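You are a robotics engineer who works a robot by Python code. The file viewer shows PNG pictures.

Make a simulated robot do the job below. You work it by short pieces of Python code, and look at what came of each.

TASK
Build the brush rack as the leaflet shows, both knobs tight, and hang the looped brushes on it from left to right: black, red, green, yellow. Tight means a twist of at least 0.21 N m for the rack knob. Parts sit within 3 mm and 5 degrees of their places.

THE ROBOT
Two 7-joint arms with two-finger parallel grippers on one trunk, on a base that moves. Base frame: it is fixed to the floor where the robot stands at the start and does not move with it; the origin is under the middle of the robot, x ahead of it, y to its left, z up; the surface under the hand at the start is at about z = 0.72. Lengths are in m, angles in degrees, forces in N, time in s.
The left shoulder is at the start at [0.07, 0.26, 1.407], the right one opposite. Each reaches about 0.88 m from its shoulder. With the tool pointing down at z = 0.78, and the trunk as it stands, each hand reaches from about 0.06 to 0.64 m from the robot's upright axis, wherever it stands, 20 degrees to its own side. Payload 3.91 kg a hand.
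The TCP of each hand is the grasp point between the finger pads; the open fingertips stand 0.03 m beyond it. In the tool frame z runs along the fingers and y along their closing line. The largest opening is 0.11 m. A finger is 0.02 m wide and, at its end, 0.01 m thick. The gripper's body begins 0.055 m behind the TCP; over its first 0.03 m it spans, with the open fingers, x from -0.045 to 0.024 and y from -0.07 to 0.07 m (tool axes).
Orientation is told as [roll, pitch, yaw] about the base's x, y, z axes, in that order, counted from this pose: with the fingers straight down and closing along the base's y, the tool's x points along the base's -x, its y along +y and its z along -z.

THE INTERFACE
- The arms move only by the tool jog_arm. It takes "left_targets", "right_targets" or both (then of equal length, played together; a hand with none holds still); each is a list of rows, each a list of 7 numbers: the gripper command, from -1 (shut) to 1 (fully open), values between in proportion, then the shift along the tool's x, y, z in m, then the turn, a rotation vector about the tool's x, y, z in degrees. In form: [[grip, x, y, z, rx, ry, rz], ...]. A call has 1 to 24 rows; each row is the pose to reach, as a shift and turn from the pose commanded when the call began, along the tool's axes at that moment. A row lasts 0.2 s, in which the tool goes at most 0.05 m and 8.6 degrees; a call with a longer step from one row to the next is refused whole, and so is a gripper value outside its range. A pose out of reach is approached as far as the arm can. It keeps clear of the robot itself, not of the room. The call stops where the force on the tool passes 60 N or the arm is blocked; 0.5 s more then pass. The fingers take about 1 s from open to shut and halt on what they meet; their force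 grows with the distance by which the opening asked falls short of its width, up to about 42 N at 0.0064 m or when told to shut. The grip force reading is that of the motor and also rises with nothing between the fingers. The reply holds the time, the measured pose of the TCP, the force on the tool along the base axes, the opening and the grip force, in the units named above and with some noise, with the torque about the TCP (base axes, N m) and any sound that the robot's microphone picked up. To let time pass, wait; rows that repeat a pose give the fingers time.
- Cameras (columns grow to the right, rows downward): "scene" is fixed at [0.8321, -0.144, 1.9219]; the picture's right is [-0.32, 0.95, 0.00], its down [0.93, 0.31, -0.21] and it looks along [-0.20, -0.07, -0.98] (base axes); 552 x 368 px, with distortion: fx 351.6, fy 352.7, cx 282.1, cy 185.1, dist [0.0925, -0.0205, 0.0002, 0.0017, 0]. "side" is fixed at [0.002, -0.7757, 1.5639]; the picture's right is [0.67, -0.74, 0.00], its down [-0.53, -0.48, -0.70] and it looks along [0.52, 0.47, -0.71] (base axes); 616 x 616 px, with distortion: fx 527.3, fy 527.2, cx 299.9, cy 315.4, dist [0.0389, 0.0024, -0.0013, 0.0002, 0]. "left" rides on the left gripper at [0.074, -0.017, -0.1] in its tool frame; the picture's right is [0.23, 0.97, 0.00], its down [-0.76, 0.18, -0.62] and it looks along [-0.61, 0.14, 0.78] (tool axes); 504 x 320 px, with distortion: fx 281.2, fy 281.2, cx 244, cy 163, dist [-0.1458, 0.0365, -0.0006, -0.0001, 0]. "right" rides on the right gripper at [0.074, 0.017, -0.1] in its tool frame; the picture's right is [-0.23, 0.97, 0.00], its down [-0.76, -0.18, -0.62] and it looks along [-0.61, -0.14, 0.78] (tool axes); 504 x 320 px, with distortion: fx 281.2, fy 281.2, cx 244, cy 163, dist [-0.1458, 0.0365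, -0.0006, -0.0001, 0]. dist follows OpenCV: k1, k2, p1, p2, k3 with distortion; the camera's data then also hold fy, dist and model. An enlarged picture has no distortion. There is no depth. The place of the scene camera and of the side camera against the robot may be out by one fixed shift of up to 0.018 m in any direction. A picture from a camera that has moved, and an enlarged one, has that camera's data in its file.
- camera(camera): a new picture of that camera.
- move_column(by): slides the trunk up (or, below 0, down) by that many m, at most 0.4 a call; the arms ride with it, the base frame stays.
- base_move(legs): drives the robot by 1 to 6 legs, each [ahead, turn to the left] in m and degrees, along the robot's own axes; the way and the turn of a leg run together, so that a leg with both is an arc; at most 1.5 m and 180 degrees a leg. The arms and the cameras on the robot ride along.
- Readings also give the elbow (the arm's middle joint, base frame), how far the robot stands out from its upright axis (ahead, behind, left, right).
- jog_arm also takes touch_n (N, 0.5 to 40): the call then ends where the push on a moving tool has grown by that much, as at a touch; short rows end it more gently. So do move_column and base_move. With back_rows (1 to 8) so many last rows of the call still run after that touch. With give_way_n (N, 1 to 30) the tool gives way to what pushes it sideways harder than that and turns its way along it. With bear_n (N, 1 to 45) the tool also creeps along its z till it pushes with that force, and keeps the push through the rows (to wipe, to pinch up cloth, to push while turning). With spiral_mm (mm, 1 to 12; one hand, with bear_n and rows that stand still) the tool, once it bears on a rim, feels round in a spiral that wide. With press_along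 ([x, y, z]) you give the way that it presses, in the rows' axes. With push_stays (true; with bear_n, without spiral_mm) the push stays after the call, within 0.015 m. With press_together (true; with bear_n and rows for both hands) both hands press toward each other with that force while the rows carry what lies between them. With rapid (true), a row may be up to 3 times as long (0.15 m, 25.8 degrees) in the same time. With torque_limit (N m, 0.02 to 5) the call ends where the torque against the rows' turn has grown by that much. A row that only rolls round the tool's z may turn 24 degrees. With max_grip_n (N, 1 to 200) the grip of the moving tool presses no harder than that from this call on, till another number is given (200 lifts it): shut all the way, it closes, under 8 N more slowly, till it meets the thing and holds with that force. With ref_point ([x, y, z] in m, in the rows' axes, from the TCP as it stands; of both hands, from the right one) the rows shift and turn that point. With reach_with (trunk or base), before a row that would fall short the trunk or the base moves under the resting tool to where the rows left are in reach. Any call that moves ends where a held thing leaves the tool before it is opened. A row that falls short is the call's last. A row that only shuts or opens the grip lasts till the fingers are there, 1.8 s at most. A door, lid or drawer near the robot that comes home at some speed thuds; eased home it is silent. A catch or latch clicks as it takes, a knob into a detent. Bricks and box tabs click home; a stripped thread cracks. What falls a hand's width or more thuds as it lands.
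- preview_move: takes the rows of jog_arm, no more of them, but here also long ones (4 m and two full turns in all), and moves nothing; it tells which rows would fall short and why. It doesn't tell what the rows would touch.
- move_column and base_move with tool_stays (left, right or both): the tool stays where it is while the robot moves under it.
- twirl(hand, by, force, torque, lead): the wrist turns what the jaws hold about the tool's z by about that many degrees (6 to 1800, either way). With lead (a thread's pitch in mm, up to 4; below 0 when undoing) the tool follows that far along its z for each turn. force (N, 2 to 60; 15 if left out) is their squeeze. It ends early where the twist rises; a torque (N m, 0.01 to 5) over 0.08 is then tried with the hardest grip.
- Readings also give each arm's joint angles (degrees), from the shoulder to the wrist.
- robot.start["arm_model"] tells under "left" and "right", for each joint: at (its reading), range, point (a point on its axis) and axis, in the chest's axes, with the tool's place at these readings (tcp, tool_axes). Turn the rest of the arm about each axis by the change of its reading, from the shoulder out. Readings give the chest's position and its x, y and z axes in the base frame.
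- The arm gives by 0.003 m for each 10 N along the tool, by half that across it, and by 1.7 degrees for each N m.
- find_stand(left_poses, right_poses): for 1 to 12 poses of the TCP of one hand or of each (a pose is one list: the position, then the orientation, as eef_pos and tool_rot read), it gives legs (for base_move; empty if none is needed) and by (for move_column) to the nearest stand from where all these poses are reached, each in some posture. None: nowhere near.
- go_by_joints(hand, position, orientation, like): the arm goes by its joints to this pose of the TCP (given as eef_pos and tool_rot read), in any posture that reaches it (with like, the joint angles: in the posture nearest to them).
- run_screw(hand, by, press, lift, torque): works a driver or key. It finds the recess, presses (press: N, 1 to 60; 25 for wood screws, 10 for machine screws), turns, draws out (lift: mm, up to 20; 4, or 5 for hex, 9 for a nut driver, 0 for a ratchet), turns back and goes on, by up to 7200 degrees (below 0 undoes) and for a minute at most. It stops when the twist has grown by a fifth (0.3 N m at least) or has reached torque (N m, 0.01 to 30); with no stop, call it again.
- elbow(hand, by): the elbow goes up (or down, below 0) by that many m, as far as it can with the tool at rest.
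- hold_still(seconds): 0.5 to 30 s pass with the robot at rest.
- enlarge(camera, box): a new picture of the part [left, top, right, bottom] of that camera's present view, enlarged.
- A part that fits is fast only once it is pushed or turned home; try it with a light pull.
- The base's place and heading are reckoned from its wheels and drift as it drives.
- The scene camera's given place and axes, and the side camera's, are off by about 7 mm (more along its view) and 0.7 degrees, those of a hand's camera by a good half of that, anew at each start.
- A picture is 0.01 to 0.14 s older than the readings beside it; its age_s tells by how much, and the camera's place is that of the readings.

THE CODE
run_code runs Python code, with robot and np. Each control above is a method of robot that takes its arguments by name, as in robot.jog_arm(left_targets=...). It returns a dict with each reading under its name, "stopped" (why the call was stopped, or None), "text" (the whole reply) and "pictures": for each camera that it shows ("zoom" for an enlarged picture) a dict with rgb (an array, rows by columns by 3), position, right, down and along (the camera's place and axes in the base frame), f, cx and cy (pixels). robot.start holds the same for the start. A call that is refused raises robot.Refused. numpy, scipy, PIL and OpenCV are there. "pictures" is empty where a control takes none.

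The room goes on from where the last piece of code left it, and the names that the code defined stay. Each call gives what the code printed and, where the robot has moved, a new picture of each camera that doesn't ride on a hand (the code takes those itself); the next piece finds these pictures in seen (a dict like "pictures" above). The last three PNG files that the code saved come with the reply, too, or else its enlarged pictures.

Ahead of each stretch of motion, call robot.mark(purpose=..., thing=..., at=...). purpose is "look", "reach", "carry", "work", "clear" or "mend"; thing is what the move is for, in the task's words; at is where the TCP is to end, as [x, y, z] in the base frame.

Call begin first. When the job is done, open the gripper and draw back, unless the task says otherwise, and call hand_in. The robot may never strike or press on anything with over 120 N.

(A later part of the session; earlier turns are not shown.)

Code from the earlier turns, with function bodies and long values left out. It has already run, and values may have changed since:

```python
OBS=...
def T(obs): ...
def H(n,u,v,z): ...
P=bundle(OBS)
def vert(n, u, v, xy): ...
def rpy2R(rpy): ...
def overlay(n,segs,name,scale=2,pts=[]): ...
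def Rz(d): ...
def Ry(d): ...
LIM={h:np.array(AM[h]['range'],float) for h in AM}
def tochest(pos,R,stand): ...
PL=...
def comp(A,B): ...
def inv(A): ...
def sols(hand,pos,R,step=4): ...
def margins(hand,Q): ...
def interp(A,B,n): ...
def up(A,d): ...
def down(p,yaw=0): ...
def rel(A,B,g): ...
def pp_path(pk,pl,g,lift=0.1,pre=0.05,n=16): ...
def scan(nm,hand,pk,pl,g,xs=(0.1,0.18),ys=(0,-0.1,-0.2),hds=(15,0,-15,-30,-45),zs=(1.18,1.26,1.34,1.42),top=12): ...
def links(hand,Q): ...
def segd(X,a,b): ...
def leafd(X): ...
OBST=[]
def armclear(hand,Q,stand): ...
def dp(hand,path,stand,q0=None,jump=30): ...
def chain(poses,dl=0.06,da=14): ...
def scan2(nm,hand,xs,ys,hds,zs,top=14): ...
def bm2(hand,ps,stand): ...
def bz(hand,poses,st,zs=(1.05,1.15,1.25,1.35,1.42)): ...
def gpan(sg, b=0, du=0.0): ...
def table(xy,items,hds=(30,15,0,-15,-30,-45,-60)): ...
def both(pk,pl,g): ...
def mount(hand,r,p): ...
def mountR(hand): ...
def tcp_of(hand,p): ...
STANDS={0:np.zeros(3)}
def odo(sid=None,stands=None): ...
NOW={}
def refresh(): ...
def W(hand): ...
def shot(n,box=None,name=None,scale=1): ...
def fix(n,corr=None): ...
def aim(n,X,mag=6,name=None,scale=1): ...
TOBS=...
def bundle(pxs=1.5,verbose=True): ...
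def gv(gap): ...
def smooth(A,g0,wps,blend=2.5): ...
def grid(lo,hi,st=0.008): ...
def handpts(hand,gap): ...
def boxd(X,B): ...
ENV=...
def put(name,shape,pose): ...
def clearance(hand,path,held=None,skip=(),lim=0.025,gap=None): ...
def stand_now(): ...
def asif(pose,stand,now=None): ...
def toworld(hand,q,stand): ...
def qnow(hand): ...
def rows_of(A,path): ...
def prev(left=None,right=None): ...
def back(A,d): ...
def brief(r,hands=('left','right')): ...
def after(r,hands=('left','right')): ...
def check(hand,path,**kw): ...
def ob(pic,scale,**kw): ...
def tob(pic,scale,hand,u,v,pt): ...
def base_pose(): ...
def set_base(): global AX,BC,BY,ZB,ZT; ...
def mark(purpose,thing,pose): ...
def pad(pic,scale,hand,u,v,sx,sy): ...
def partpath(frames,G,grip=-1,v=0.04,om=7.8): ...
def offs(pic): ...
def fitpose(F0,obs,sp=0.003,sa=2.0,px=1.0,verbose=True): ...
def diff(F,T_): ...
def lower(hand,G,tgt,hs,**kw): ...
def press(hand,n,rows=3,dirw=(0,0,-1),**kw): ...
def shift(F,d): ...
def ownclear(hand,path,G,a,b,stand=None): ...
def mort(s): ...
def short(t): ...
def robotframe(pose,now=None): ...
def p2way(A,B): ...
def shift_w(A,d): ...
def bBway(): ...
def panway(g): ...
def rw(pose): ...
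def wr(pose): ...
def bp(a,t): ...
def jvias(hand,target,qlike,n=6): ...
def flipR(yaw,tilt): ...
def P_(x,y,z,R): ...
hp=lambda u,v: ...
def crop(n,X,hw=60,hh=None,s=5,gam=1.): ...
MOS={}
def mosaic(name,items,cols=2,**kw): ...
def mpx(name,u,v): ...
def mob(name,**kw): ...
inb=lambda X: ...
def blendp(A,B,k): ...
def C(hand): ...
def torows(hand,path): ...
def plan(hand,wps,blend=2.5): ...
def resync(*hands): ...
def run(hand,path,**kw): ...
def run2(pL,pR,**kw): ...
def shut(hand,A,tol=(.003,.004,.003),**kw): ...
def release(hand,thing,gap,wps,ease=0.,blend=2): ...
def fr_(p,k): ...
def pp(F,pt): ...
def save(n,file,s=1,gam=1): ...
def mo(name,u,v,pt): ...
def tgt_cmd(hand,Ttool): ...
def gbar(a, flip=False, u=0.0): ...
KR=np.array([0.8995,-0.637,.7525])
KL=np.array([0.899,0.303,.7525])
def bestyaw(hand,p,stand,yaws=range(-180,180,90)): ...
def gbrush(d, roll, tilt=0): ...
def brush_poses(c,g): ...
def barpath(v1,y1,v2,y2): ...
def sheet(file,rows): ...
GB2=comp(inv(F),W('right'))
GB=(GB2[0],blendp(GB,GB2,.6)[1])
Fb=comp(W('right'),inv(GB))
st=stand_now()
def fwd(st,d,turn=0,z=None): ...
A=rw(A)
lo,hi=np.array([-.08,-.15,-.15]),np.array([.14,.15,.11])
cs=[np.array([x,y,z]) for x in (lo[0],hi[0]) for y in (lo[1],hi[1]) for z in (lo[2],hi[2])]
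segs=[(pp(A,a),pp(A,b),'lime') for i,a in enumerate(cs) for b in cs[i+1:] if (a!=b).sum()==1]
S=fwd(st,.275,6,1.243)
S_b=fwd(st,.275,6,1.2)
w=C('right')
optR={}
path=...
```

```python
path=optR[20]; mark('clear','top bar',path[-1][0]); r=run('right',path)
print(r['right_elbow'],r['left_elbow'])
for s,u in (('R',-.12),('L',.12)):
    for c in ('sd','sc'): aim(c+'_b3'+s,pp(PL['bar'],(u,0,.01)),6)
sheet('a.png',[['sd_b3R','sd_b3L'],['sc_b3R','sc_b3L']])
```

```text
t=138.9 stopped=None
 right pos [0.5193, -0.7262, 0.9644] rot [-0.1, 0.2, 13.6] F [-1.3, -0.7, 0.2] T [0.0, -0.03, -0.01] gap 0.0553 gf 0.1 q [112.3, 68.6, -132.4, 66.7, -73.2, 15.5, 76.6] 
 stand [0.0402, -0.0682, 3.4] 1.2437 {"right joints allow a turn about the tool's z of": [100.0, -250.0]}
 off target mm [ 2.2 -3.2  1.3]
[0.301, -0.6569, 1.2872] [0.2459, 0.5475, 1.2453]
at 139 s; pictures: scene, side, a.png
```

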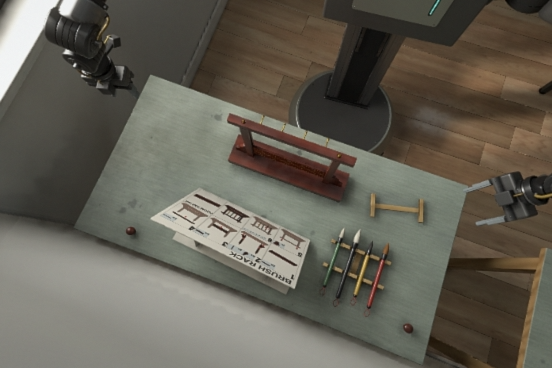

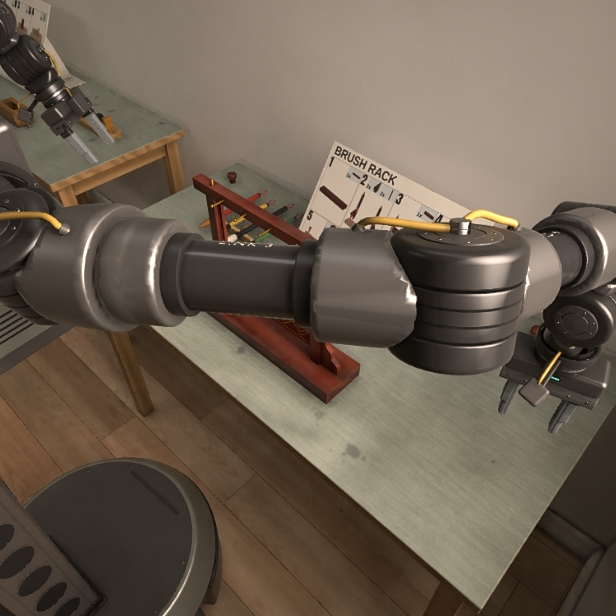

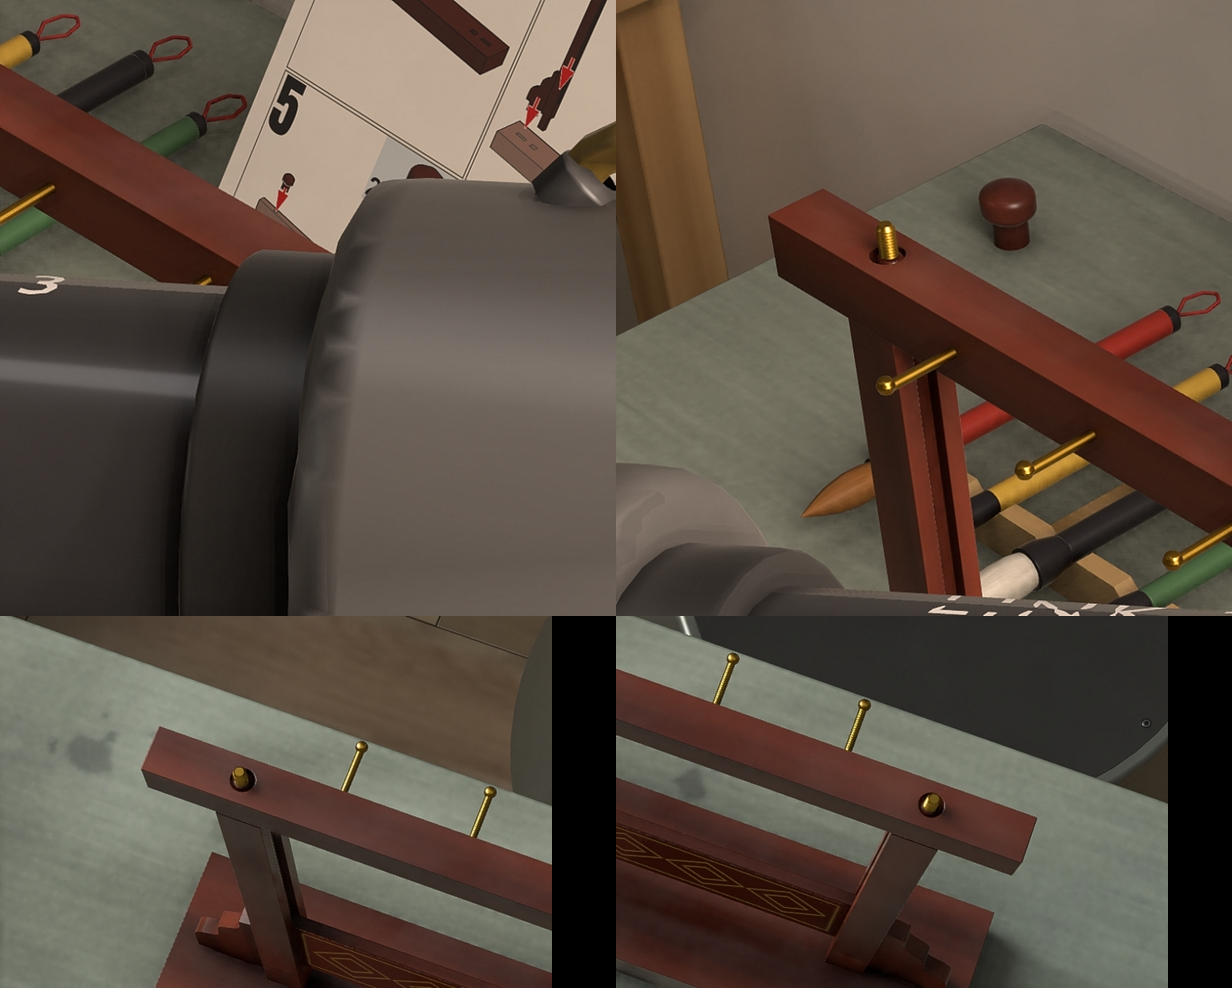

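```python
aim('sd_knL',KL-[0,0,.015],6); aim('sc_knL',KL-[0,0,.015],6); aim('sc_knR',KR-[0,0,.015],6)
mosaic('a.png',[('sd_knL',KL-[0,0,.017]),('sc_knL',KL-[0,0,.017]),('sd_barB',KR-[0,0,.017]),('sc_knR',KR-[0,0,.017])],hw=55,s=5,gam=.7)
```

```text
at 139 s; pictures: a.png
```

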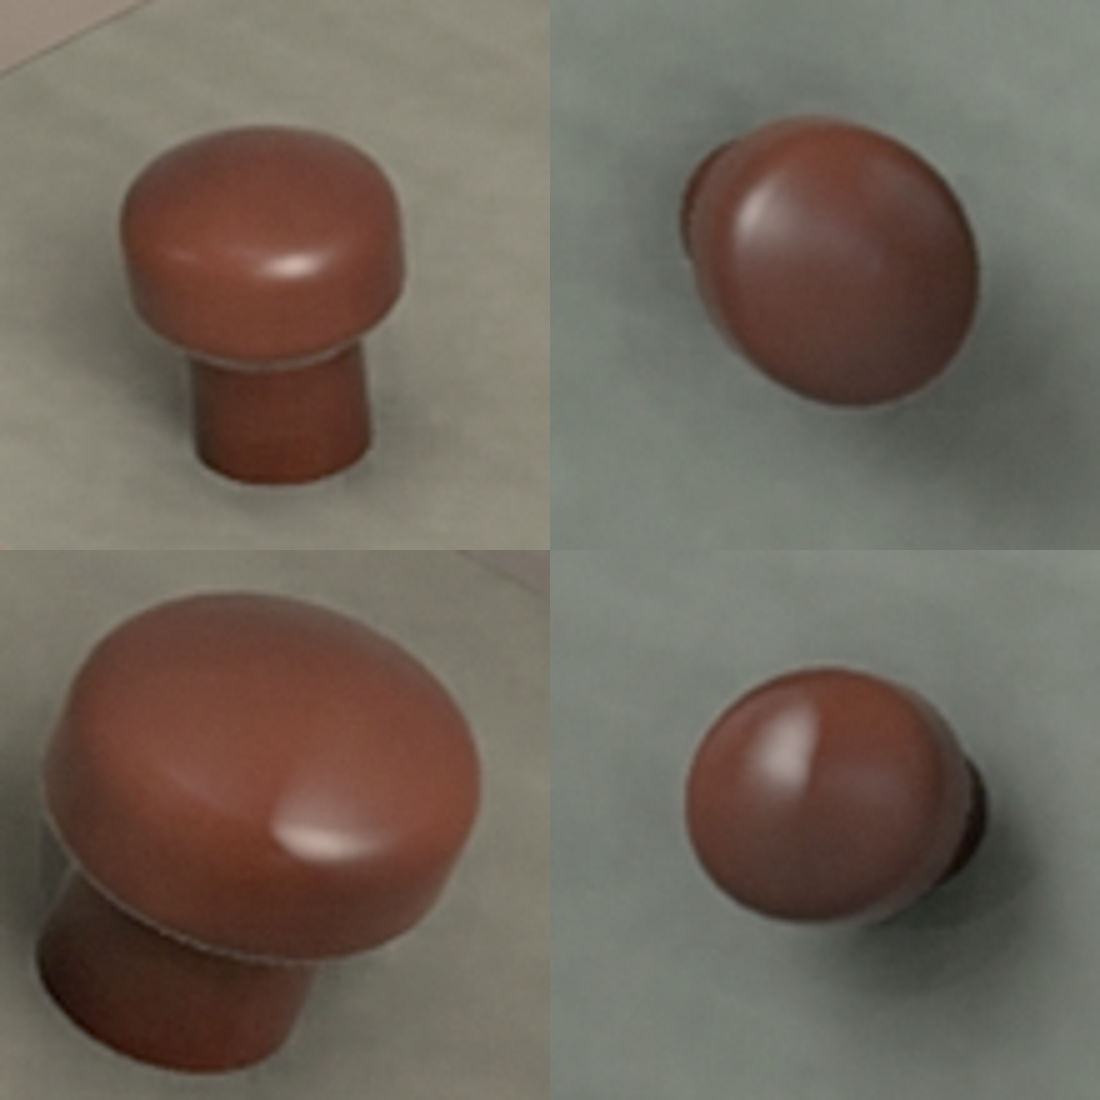

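```python
mob('a.png',knLc=[(263,246),(836,261)],knRc=[(263,777),(828,796)])
for k in ('knLc','knRc'): X,e=T(OBS[k])[:2]; P[k]=X; print(k,np.round(X,4),e)
for (u,v),k in (((284,442),'knLc'),((166,985),'knRc')):
    n,a,b=mpx('a.png',u,v); print(vert(n,a,b,P[k][:2]) if 0 else '',np.round(H(n,a,b,.7197),4))
KL=np.r_[P['knLc'][:2],.7575]; KR=np.r_[P['knRc'][:2],.7575]
robot.mark(purpose='reach',thing='knobs',at=[float(v) for v in rw(asif(W('right'),st,S))[0]])
r=robot.base_move(legs=[[.275,6]]); SID=3; STANDS[3]=STANDS[2].copy(); after(r); resync(); print(r['right_elbow'],r['left_elbow'],r['stands out'])
shot('r_k0',None,'a.png',2); shot('l_k0',None,'b.png',2)
```

```text
knLc [0.8968 0.3018 0.7404] [0.0001, 0.0001]
knRc [ 0.8959 -0.6354  0.7424] [0.0, 0.0]
 [0.8955 0.3003 0.7197]
 [ 0.8967 -0.6353  0.7197]
t=141.3 stopped=None
 left pos [0.7522, 0.3946, 0.9832] rot [-0.2, -29.4, -51.1] F [-0.2, 0.4, -0.1] T [-0.03, 0.02, 0.01] gap 0.0801 gf 0.0 q [93.2, 68.4, -100.5, 110.8, -54.3, 7.4, 73.8]
 right pos [0.8546, -0.6464, 0.9647] rot [-0.2, 0.3, 19.6] F [0.0, -1.2, -0.7] T [0.0, 0.01, -0.01] gap 0.0553 gf 0.0 q [112.3, 68.7, -132.3, 66.9, -73.2, 15.4, 76.7] 
 stand [0.3077, -0.0395, 9.2] 1.2446 
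[0.6287, -0.6015, 1.2884] [0.4491, 0.5895, 1.2467] [0.557, 0.284, 0.674, 0.742]
at 141 s; pictures: scene, side, a.png, b.png
```

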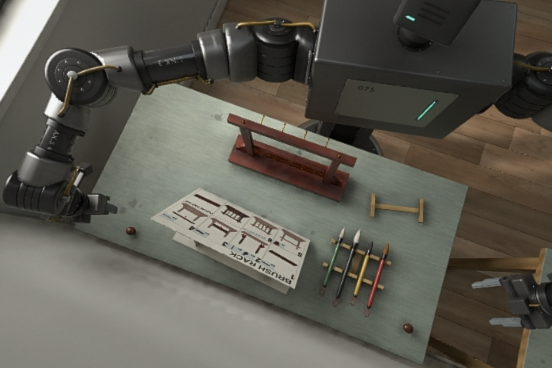

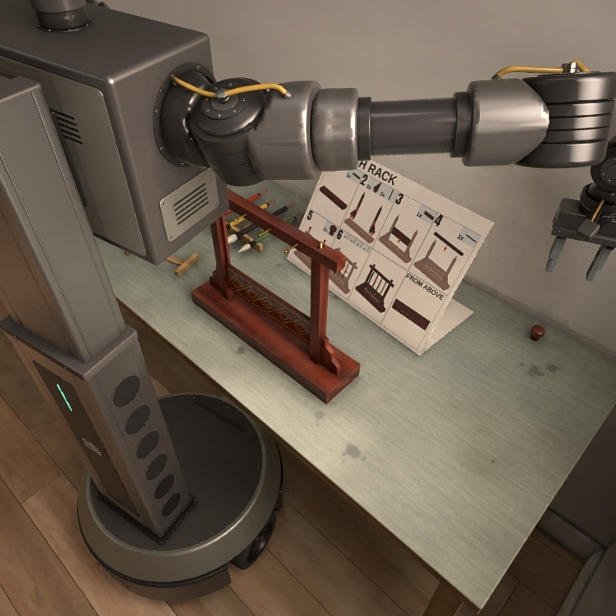

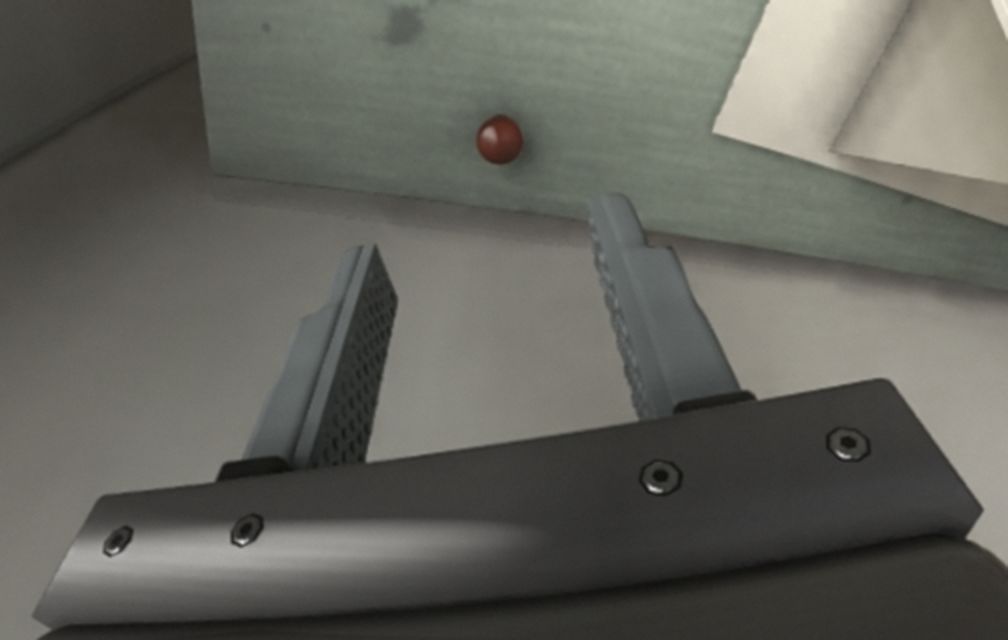

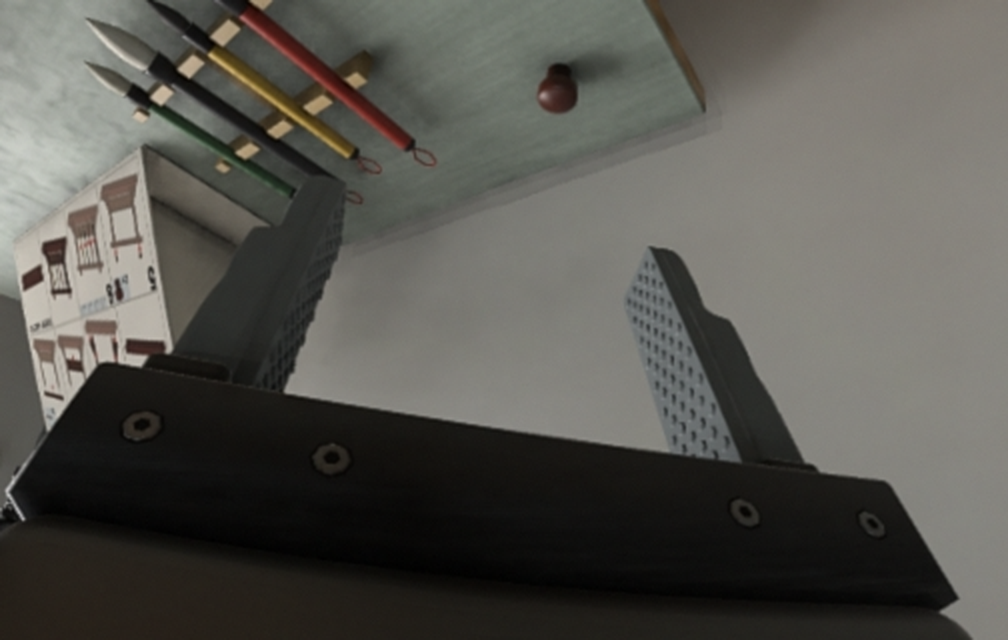

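```python
zc=.7418
XR=H('r_k0',(499.5+.5)/2-.5,(139.5+.5)/2-.5,zc); XL=H('l_k0',(557.5+.5)/2-.5,(93.5+.5)/2-.5,zc)
print(np.round((XR-P['knRc'])*1000,1),np.round((XL-P['knLc'])*1000,1))
KR=np.r_[XR[:2],.7575]; KL=np.r_[XL[:2],.7575]
g=gv(.055)
pR=plan('right',[(up(down(KR,20),.09),g,.04,7),(up(down(KR,20),.04),g,.025,7)],2.5)
pL=plan('left',[(up(down(KL,-30),.09),g,.045,7),(up(down(KL,-30),.04),g,.025,7)],2.5); pL=[(p,g) for p,_ in pL]
print(len(pR),len(pL)); print(clearance('right',pR,lim=.06),'|',clearance('left',pL,lim=.06))
print(short(prev(right=[wr(p[0]) for p in pR]+[wr(down(KR,20))],left=[wr(p[0]) for p in pL]+[wr(down(KL,-30))])))
for h,K,y in (('right',KR,20),('left',KL,-30)):
    Q=sols(h,*tochest(*wr(down(K,y)),stand_now()),step=10); m=margins(h,Q); c=armclear(h,Q,stand_now())
    print([(np.round(q).astype(int).tolist(),int(mm),int(cc*1000)) for q,mm,cc in zip(Q,m,c) if q[2]<-20])
```

```text
[-3.  -0.7 -0.6] [-5.2  1.6  1.4]
8 10
wrist-wall 32.6mm@7; body-wall 45.5mm@7; finger-knR 18.9mm@7; finger-table 47.8mm@7; | finger-knL 18.2mm@9; finger-table 47.8mm@9;
OK
[([65, 44, -117, 17, -54, 33, 68], 15, 25), ([69, 48, -125, 29, -47, 33, 78], 22, 37), ([73, 49, -136, 35, -38, 35, 88], 11, 42), ([76, 48, -147, 40, -28, 37, 98], 0, 40)]
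[([53, 10, -25, 31, -72, -63, 38], 12, 109), ([59, 12, -45, 28, -74, -45, 48], 10, 113), ([64, 12, -66, 28, -74, -27, 58], 10, 114), ([68, 12, -85, 32, -71, -11, 68], 13, 116), ([71, 13, -102, 37, -66, 1, 78], 18, 118), ([75, 12, -117, 43, -59, 11, 88], 25, 120), ([79, 11, -130, 48, -50, 18, 98], 16, 121), ([82, 9, -142, 52, -40, 23, 108], 4, 119)]
at 141 s; pictures: scene, side
```

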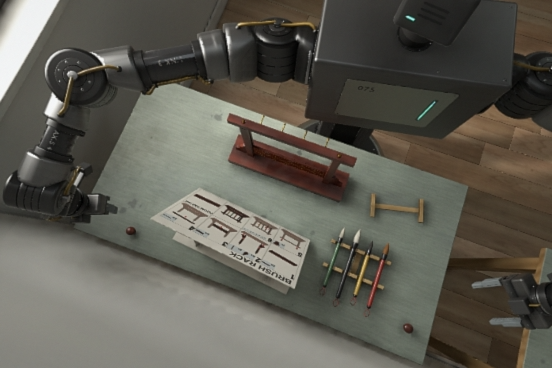

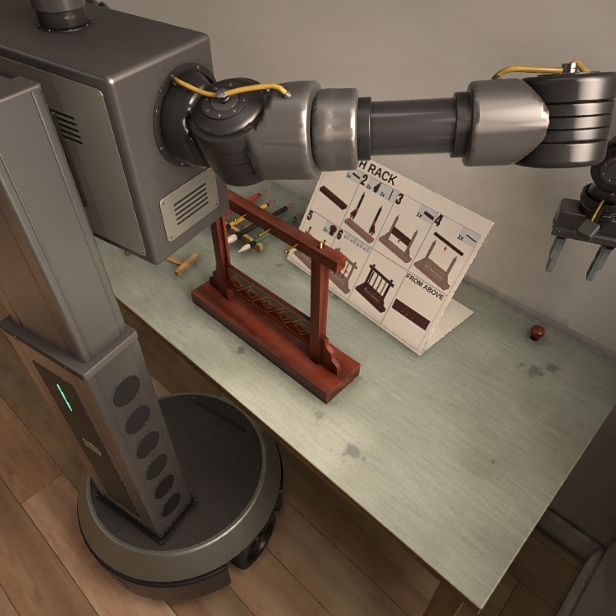

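```python
st=stand_now()
for h,K,y in (('right',KR,20),('left',KL,-30)):
  for dz in (0,.1):
    Q=sols(h,*tochest(*wr(up(down(K,y),dz)),st),step=10); Q=Q[Q[:,2]<-90]
    S_,E,P5,W_,_,_=links(h,Q); P5w=P5@Rz(st[2]).T+[st[0],st[1],st[3]]
    print(h,dz,np.round(P5w,3).tolist(),np.round(boxd(P5w,ENV['wall'][0]),3))
S_,E,P5,W_,_,_=links('right',qnow('right')[None]); print(P5@Rz(st[2]).T+[st[0],st[1],st[3]])
```

```text
right 0 [[0.897, -0.589, 1.012], [0.89, -0.59, 1.013], [0.882, -0.59, 1.011], [0.874, -0.591, 1.01]] [0.091 0.099 0.106 0.114]
right 0.1 [[0.896, -0.612, 1.122], [0.891, -0.601, 1.119], [0.884, -0.596, 1.115]] [0.091 0.097 0.104]
left 0 [[0.888, 0.306, 1.025], [0.882, 0.294, 1.024], [0.874, 0.288, 1.021], [0.866, 0.287, 1.019]] [0.127 0.133 0.14  0.148]
left 0.1 [[0.889, 0.308, 1.125], [0.878, 0.294, 1.123], [0.869, 0.289, 1.12]] [0.126 0.136 0.146]
[[ 0.8523 -0.6216  1.2293]]
at 141 s; pictures: none, as the robot has not moved
```

```python
mark('reach','knobs',down(KR,20)); r=run2(pL,pR)
shot('r_k1'); shot('l_k1')
mosaic('a.png',[('r_k1',np.r_[KR[:2],zc]),('l_k1',np.r_[KL[:2],zc])],hw=70,s=4,gam=.7); print(MOS['a.png'][3])
```

```text
t=143.7 stopped=None
 left pos [0.8915, 0.3015, 0.798] rot [-0.2, -0.1, -29.9] F [0.3, 0.1, -0.9] T [0.01, 0.01, -0.01] gap 0.0554 gf 0.1 q [79.2, 17.1, -111.0, 52.9, -64.2, 6.0, 90.4]
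 right pos [0.8931, -0.6357, 0.797] rot [-0.2, -0.1, 20.2] F [0.1, 0.2, -0.4] T [0.04, -0.02, 0.03] gap 0.0553 gf 0.0 q [77.8, 54.2, -124.9, 42.4, -51.1, 25.6, 78.4] 
 stand [0.3075, -0.0395, 9.2] 1.2441 {"left joints allow a turn about the tool's z of": [280.0, -110.0], "right joints allow a turn about the tool's z of": [130.0, -260.0]}
[('r_k1', 173, 34, 4), ('l_k1', 180, 30, 4)]
at 144 s; pictures: scene, side, a.png
```

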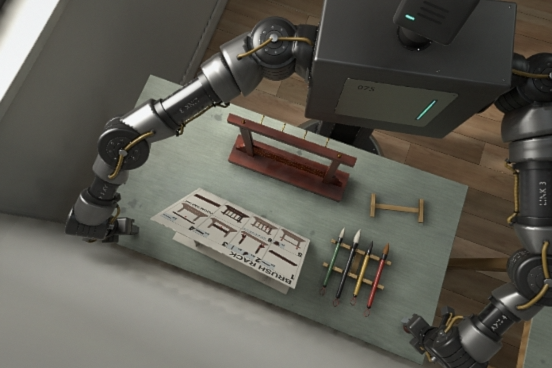

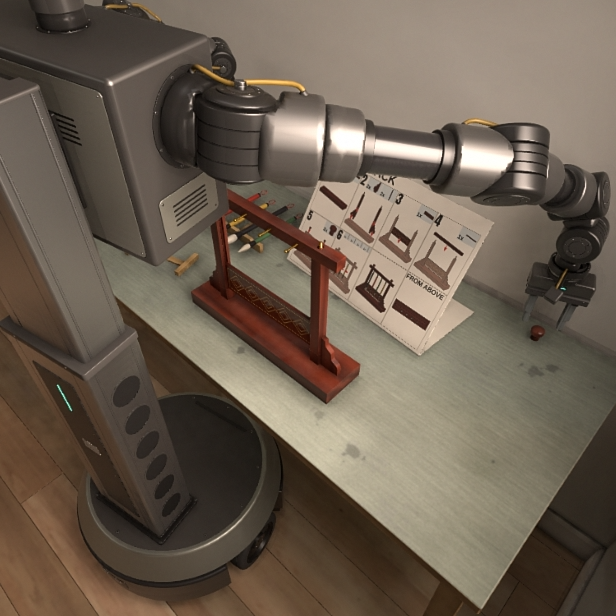

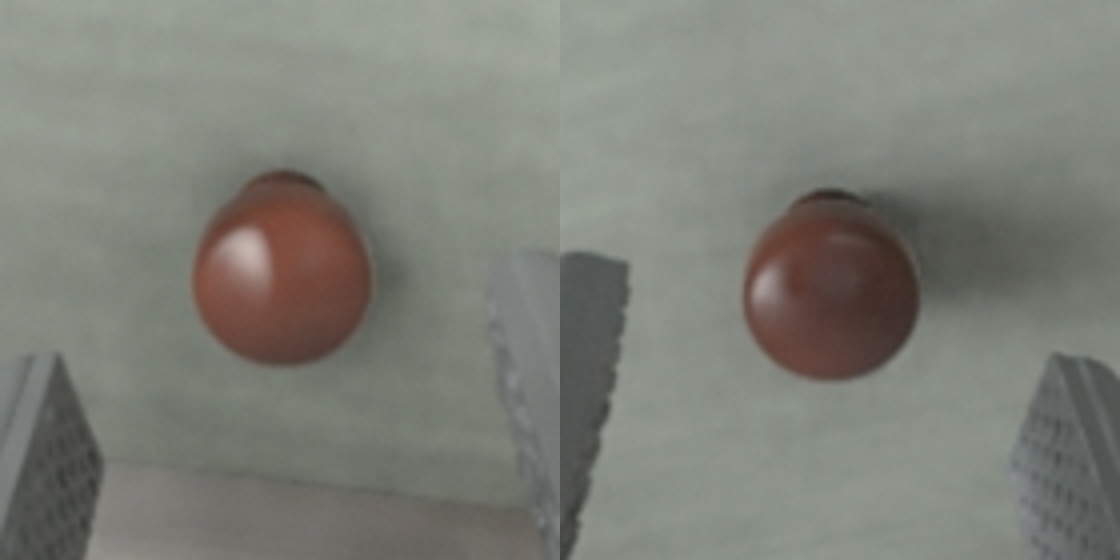

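```python
oR=[('r_k0',(499.5+.5)/2-.5,(139.5+.5)/2-.5),mpx('a.png',283,275)]; oL=[('l_k0',(557.5+.5)/2-.5,(93.5+.5)/2-.5),mpx('a.png',832,290)]
for o in (oR,oL): print(np.round(T(o)[0],4),T(o)[1],np.round(H(*o[1],zc),4))
KR=np.r_[H(*oR[1],zc)[:2],.759]; KL=np.r_[H(*oL[1],zc)[:2],.759]
pR=plan('right',[(down(KR,20),g,.016,7)],2); pL=plan('left',[(down(KL,-30),g,.016,7)],2)
r=run2(pL,pR)
shot('r_k2'); shot('l_k2')
mosaic('a.png',[('r_k2',np.r_[KR[:2],zc]),('l_k2',np.r_[KL[:2],zc])],hw=70,s=4,gam=.7)
aim('sd_k2',KR,6,'b.png')
```

```text
[ 0.8954 -0.6357  0.7348] [0.0, 0.0] [ 0.8919 -0.6361  0.7418]
[0.8946 0.301  0.7376] [0.0001, 0.0001] [0.8926 0.3015 0.7418]
t=145.1 stopped=None
 left pos [0.8913, 0.2983, 0.7603] rot [-0.2, -0.0, -29.9] F [0.1, -0.5, -0.8] T [-0.01, -0.01, 0.01] gap 0.0554 gf 0.1 q [75.1, 13.7, -112.6, 44.7, -61.0, 7.6, 87.1]
 right pos [0.8911, -0.6366, 0.7573] rot [-0.1, -0.0, 20.1] F [-0.2, 0.3, 1.0] T [-0.02, 0.0, 0.0] gap 0.0553 gf 0.1 q [70.5, 49.9, -124.6, 33.9, -46.3, 29.9, 79.0] 
 stand [0.3075, -0.0395, 9.2] 1.2441 {"left joints allow a turn about the tool's z of": [280.0, -360.0], "right joints allow a turn about the tool's z of": [110.0, -270.0]}
at 145 s; pictures: scene, side, a.png, b.png
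```

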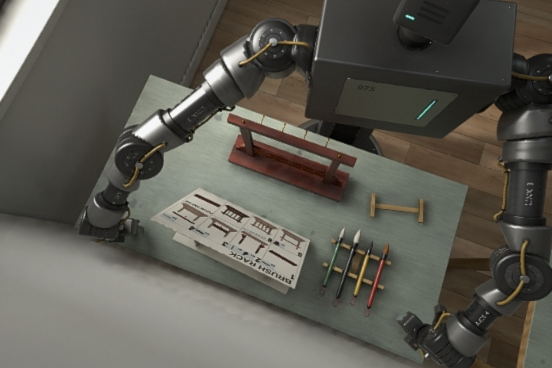

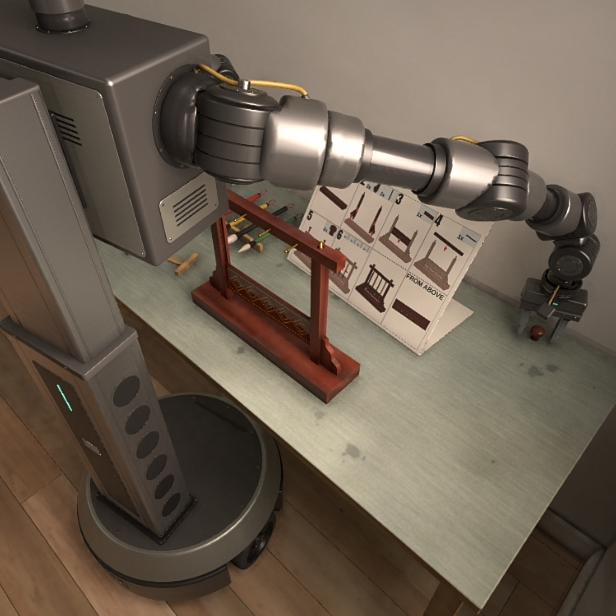

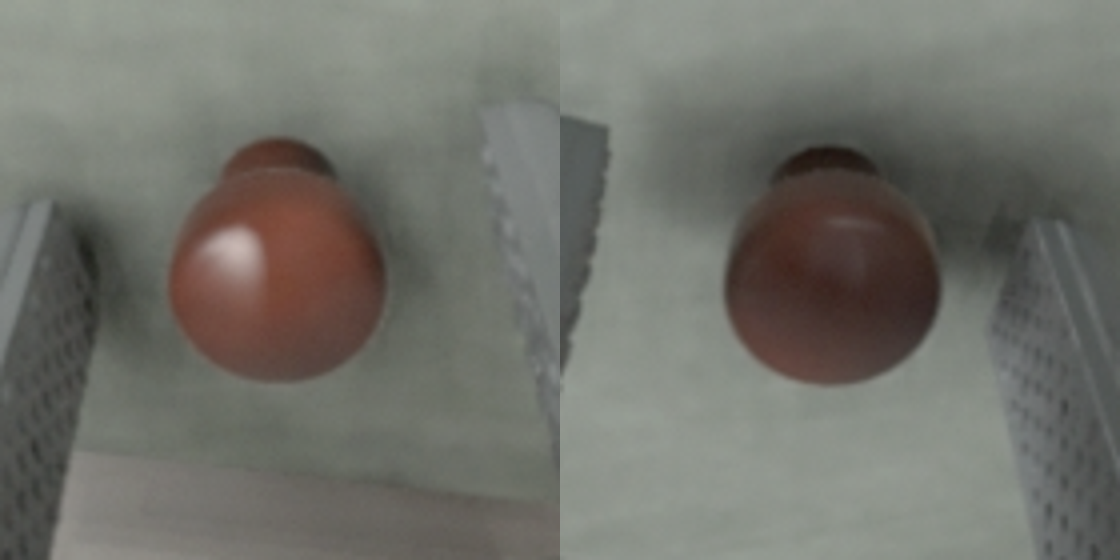

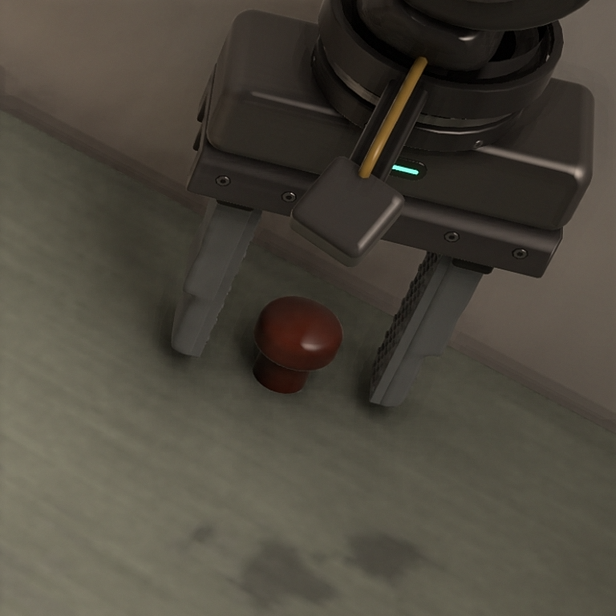

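```python
print(TOBS[-4:])
mob('a.png',knRc=[(277.5,275)],knLc=[(833,277)])
ob('r_k1',1,knRc=oR[1][1:]); ob('r_k0',1,knRc=oR[0][1:]); ob('l_k1',1,knLc=oL[1][1:]); ob('l_k0',1,knLc=oL[0][1:])
for h,n in (('right','r_k2'),('left','l_k2')):
    o=[x for x in OBS['knRc' if h=='right' else 'knLc'] if x[0]==n][0]
    for z in (.7418,.738): X=H(*o,z); print(h,z,np.round(W(h)[1].T@(X-W(h)[0])*1000,1))
A=W('right'); gp=.0553/2
segs=[]
for s in (1,-1):
    c4=[(.01,s*gp,.03),(-.01,s*gp,.03),(-.01,s*(gp+.01),.03),(.01,s*(gp+.01),.03)]
    segs+=[(pp(A,c4[i]),pp(A,c4[(i+1)%4]),'lime') for i in range(4)]+[(pp(A,(x,s*gp,.03)),pp(A,(x,s*gp,-.05)),'lime') for x in (.01,-.01)]
segs.append((pp(A,(0,0,.04)),pp(A,(0,0,-.02)),'cyan'))
overlay('sd_k2',segs,'b.png',2,pts=[(P['knRc'],'yellow')])
aim('sc_k2R',KR,6); aim('sc_k2L',KL,6); sheet('c.png',[['sc_k2R','sc_k2L']])
```

```text
[('sd4_a', 383.0, 311.0, 'left', (-0.01, -0.0288, 0.03)), ('sd4_a', 283.0, 397.0, 'left', (0.01, 0.0288, 0.03)), ('sc17_a', 351.75, 121.75, 'left', (-0.01, -0.03365, 0.03)), ('sc17_a', 340.25, 248.25, 'left', (-0.01, 0.03365, 0.03))]
right 0.7418 [ 0.4 -0.1 15.5]
right 0.738 [-2.1 -0.7 19.3]
left 0.7418 [ 1.1  2.4 18.5]
left 0.738 [-1.2  3.1 22.3]
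at 145 s; pictures: b.png, c.png
```

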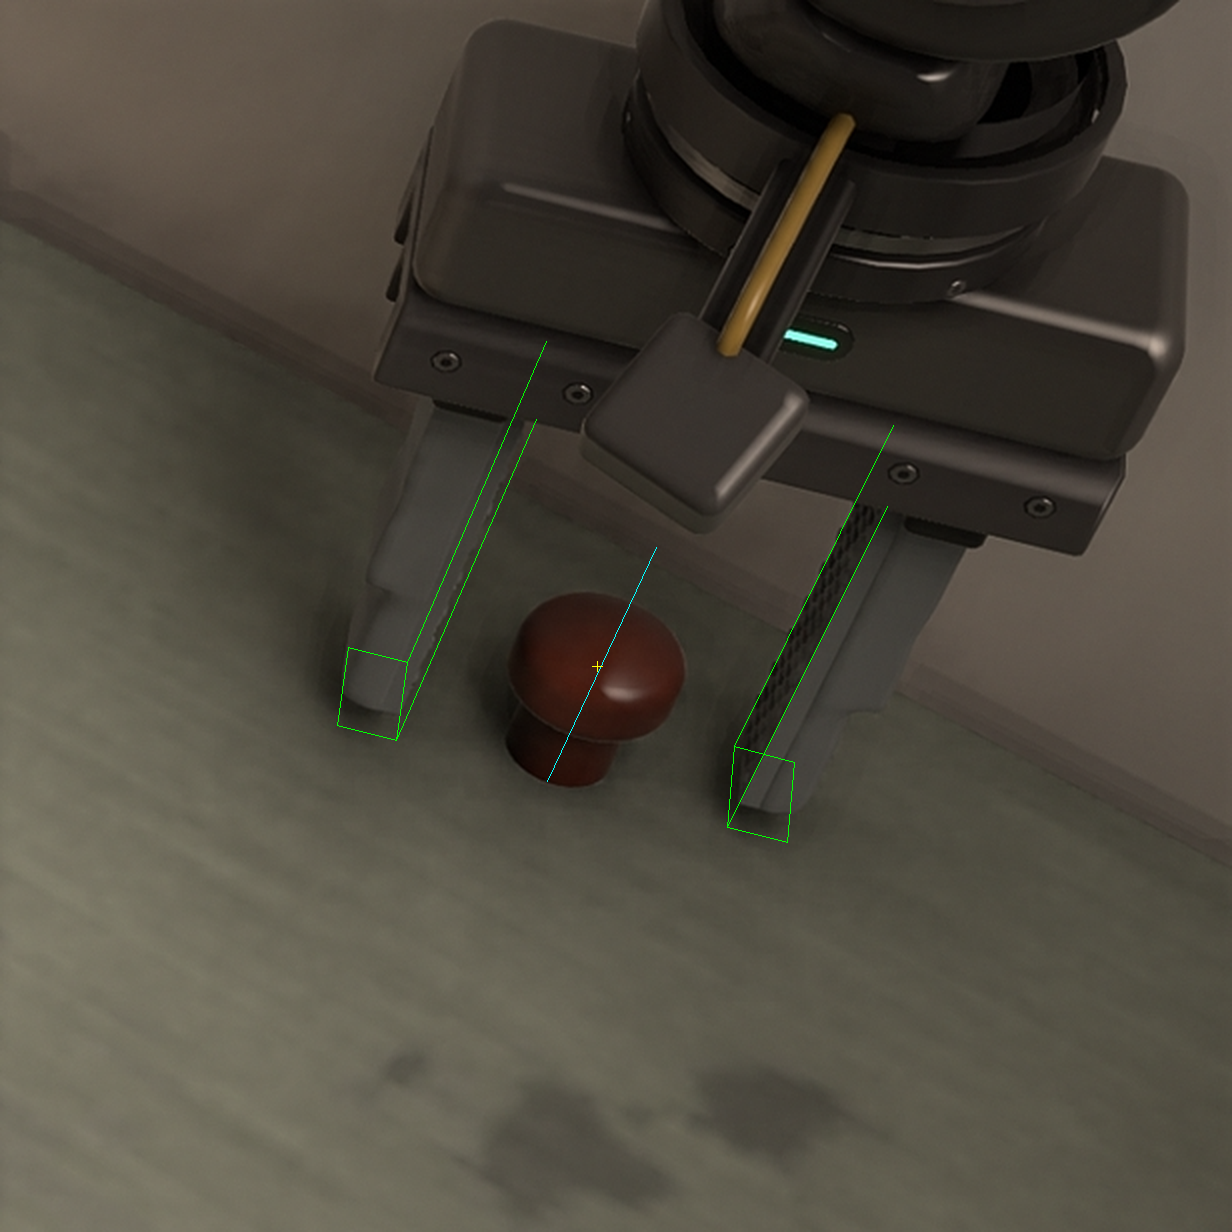

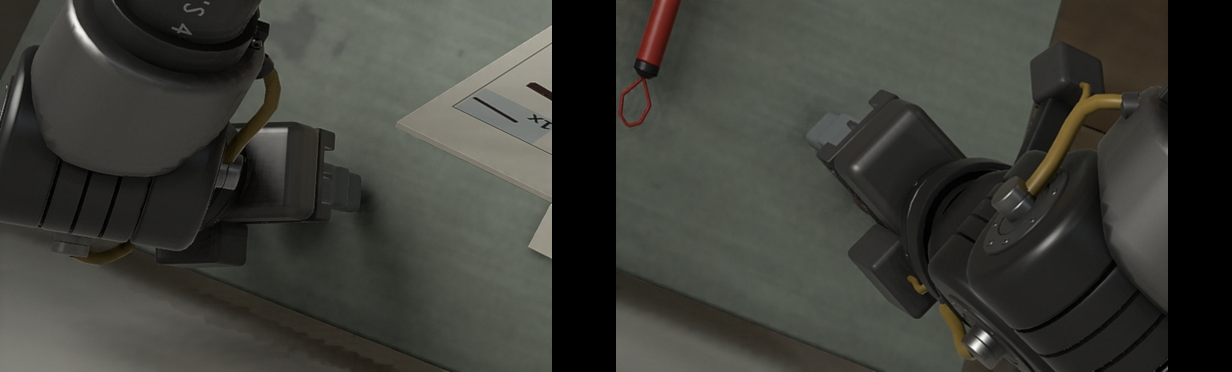

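```python
tR=shift(C('right'),[-.0004,-.0003,0]); tL=shift(W('left'),[.0003,.0026,.002])
print(np.round(inv(C('left'))[0]+inv(C('left'))[1]@W('left')[0],4))
tL=shift(C('left'),[.0003,.0026,.002])
r=run2([(tL,g),(tL,-1),(tL,-1)],[(tR,g),(tR,-1),(tR,-1)])
shot('r_k3'); shot('l_k3')
mosaic('a.png',[('r_k3',pp(W('right'),(0,0,.016))),('l_k3',pp(W('left'),(0,0,.016)))],hw=70,s=4,gam=.7)
aim('sd_k3',KR,6,'b.png')
```

```text
[-0.0004 -0.0024 -0.0009]
t=146.1 stopped=None
 left pos [0.8925, 0.3016, 0.7572] rot [-0.3, -0.0, -29.8] F [-0.4, -0.1, -0.3] T [-0.01, 0.02, 0.05] gap 0.0259 gf 42.0 q [74.7, 13.4, -112.9, 43.2, -60.7, 8.2, 86.3]
 right pos [0.8923, -0.6368, 0.7586] rot [-0.1, -0.1, 20.2] F [-0.1, -0.7, 1.0] T [-0.03, 0.04, 0.02] gap 0.0259 gf 42.0 q [70.3, 49.6, -125.0, 33.0, -46.3, 30.6, 78.9] 
 stand [0.3075, -0.0395, 9.2] 1.2441 {'left_mean force': [0.33, -0.02, 0.01], 'right_mean force': [-0.71, -0.76, 1.04], "left joints allow a turn about the tool's z of": [280.0, -360.0], "right joints allow a turn about the tool's z of": [110.0, -270.0]}
at 146 s; pictures: scene, side, a.png, b.png
```

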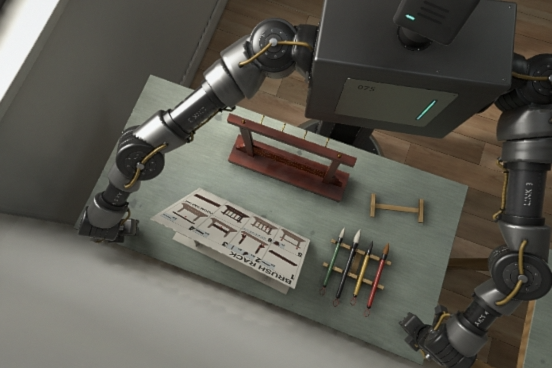

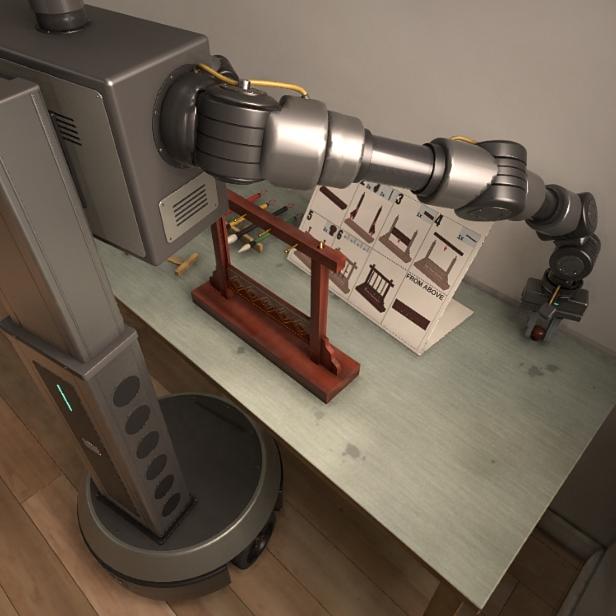

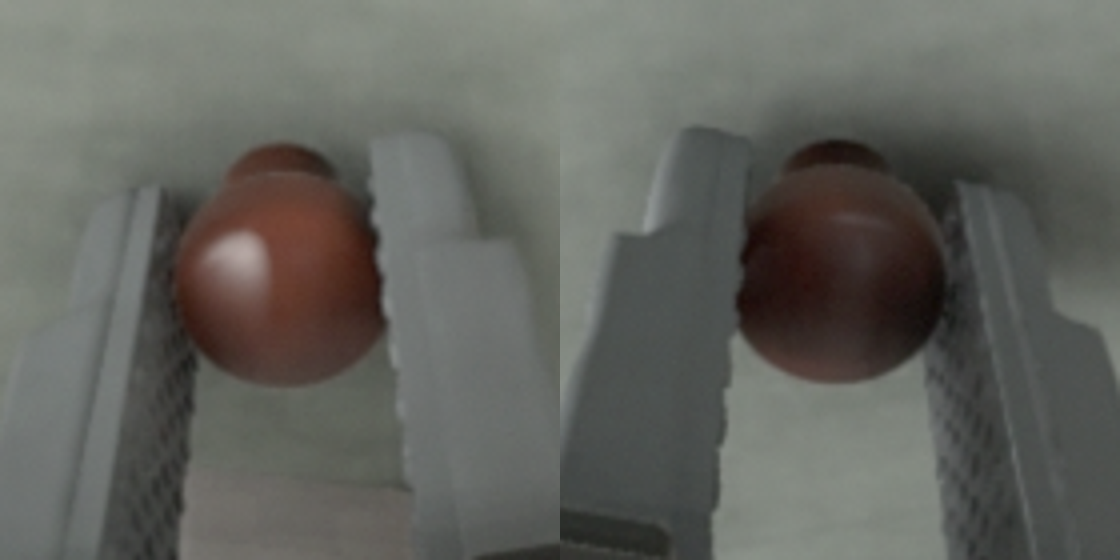

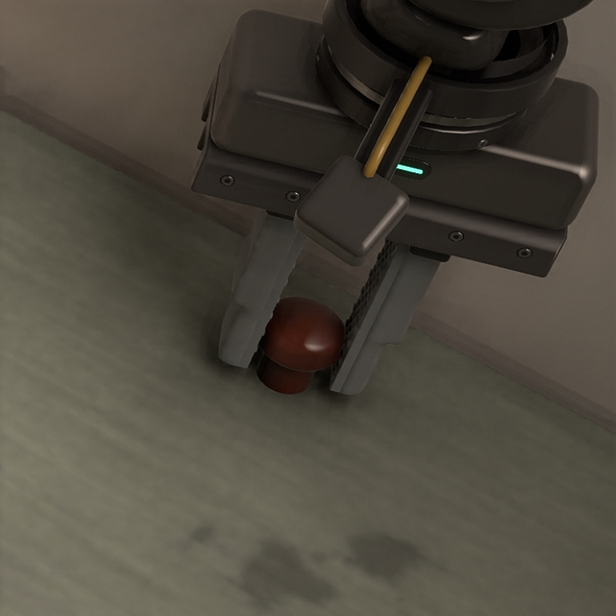

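```python
KNOBZ={'right':W('right')[0][2]-.7197,'left':W('left')[0][2]-.7197}; print(KNOBZ)
def bmo(hand,ps,stand,ret=False):
    Q=sols(hand,*tochest(*ps,stand))
    if len(Q): Q=Q[Q[:,2]<-30]
    if not len(Q): return (-1,None) if ret else -1
    lo,hi=LIM[hand].T; m=np.minimum(np.minimum(Q-lo,hi-Q)[:,:6].min(1),armclear(hand,Q,stand)*1500); k=m.argmax()
    return (int(m[k]),np.round(Q[k]).astype(int).tolist()) if ret else int(m[k])
SRp=np.r_[P['tR_stud'][:2],1.095]; SLp=np.r_[P['tL_stud'][:2],1.095]
res=[]
for x in (.04,.08,.12,.16):
  for y in (-.12,-.08,-.04):
    for hd in (-25,-15,-5,5):
      kn=[(min(bmo('left',down(SLp,-60),(x,y,hd,z)),bmo('right',down(SRp,60),(x,y,hd,z))),z) for z in (1.244,1.3,1.36,1.42)]
      best=[]
      for z in (1.2,1.244,1.3):
        st=(x,y,hd,z)
        for d in (.06,.09,.12):
          for roll in (-20,-30,-40):
            g_=gbrush(d,roll); m=99
            for c in ('red','yellow','black','green'):
                a,b=brush_poses(c,g_); m=min(m,bmo('left',a,st))
                if m<3: break
                m=min(m,bmo('left',b,st),bmo('left',back(b,.04),st))
                if m<3: break
            best.append((m,z,d,roll))
      res.append((max(best),(x,y,hd),kn))
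res.sort(reverse=True)
for r_ in res[:25]: print(r_)
```

```text
{'right': np.float64(0.03888896057990554), 'left': np.float64(0.037456297128387606)}
((28, 1.3, 0.12, -40), (0.16, -0.12, -15), [(4, 1.244), (3, 1.3), (4, 1.36), (-1, 1.42)])
((28, 1.3, 0.12, -40), (0.12, -0.12, -25), [(1, 1.244), (1, 1.3), (2, 1.36), (-1, 1.42)])
((28, 1.3, 0.12, -40), (0.08, -0.08, -25), [(-1, 1.244), (-1, 1.3), (-1, 1.36), (10, 1.42)])
((26, 1.3, 0.12, -30), (0.08, -0.12, -25), [(1, 1.244), (-1, 1.3), (9, 1.36), (-1, 1.42)])
((26, 1.3, 0.12, -40), (0.16, -0.12, -5), [(-1, 1.244), (-1, 1.3), (-1, 1.36), (-1, 1.42)])
((26, 1.3, 0.12, -40), (0.12, -0.08, -25), [(6, 1.244), (5, 1.3), (7, 1.36), (-1, 1.42)])
((25, 1.3, 0.12, -40), (0.12, -0.12, -15), [(-1, 1.244), (-1, 1.3), (-1, 1.36), (5, 1.42)])
((24, 1.3, 0.12, -40), (0.12, -0.08, -15), [(16, 1.244), (-1, 1.3), (14, 1.36), (18, 1.42)])
((23, 1.3, 0.12, -40), (0.16, -0.08, -15), [(-1, 1.244), (-1, 1.3), (-1, 1.36), (-1, 1.42)])
((23, 1.3, 0.12, -40), (0.08, -0.04, -25), [(18, 1.244), (17, 1.3), (16, 1.36), (22, 1.42)])
((22, 1.3, 0.09, -40), (0.12, -0.04, -25), [(-1, 1.244), (-1, 1.3), (-1, 1.36), (-1, 1.42)])
((22, 1.244, 0.12, -40), (0.04, -0.04, -25), [(19, 1.244), (20, 1.3), (16, 1.36), (22, 1.42)])
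((21, 1.244, 0.12, -40), (0.12, -0.08, -5), [(-1, 1.244), (-1, 1.3), (16, 1.36), (11, 1.42)])
((21, 1.244, 0.12, -40), (0.08, -0.04, -15), [(18, 1.244), (19, 1.3), (16, 1.36), (21, 1.42)])
((21, 1.244, 0.12, -40), (0.08, -0.08, -15), [(22, 1.244), (21, 1.3), (18, 1.36), (21, 1.42)])
((20, 1.3, 0.12, -40), (0.16, -0.08, -5), [(6, 1.244), (6, 1.3), (-1, 1.36), (-1, 1.42)])
((20, 1.244, 0.12, -30), (0.12, -0.12, -5), [(11, 1.244), (-1, 1.3), (-1, 1.36), (15, 1.42)])
((20, 1.244, 0.12, -30), (0.04, -0.08, -25), [(5, 1.244), (7, 1.3), (10, 1.36), (11, 1.42)])
((19, 1.3, 0.12, -40), (0.16, -0.04, -25), [(-1, 1.244), (-1, 1.3), (-1, 1.36), (-1, 1.42)])
((19, 1.3, 0.09, -40), (0.12, -0.04, -15), [(18, 1.244), (15, 1.3), (20, 1.36), (19, 1.42)])
((19, 1.244, 0.12, -30), (0.08, -0.12, -15), [(5, 1.244), (6, 1.3), (12, 1.36), (10, 1.42)])
((19, 1.244, 0.12, -40), (0.16, -0.12, 5), [(-1, 1.244), (-1, 1.3), (-1, 1.36), (3, 1.42)])
((18, 1.3, 0.12, -20), (0.04, -0.12, -25), [(15, 1.244), (-1, 1.3), (3, 1.36), (17, 1.42)])
((18, 1.2, 0.12, -40), (0.04, -0.04, -15), [(19, 1.244), (18, 1.3), (22, 1.36), (19, 1.42)])
((17, 1.3, 0.12, -40), (0.16, -0.04, -15), [(-1, 1.244), (0, 1.3), (-1, 1.36), (8, 1.42)])
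at 146 s; pictures: none, as the robot has not moved
```

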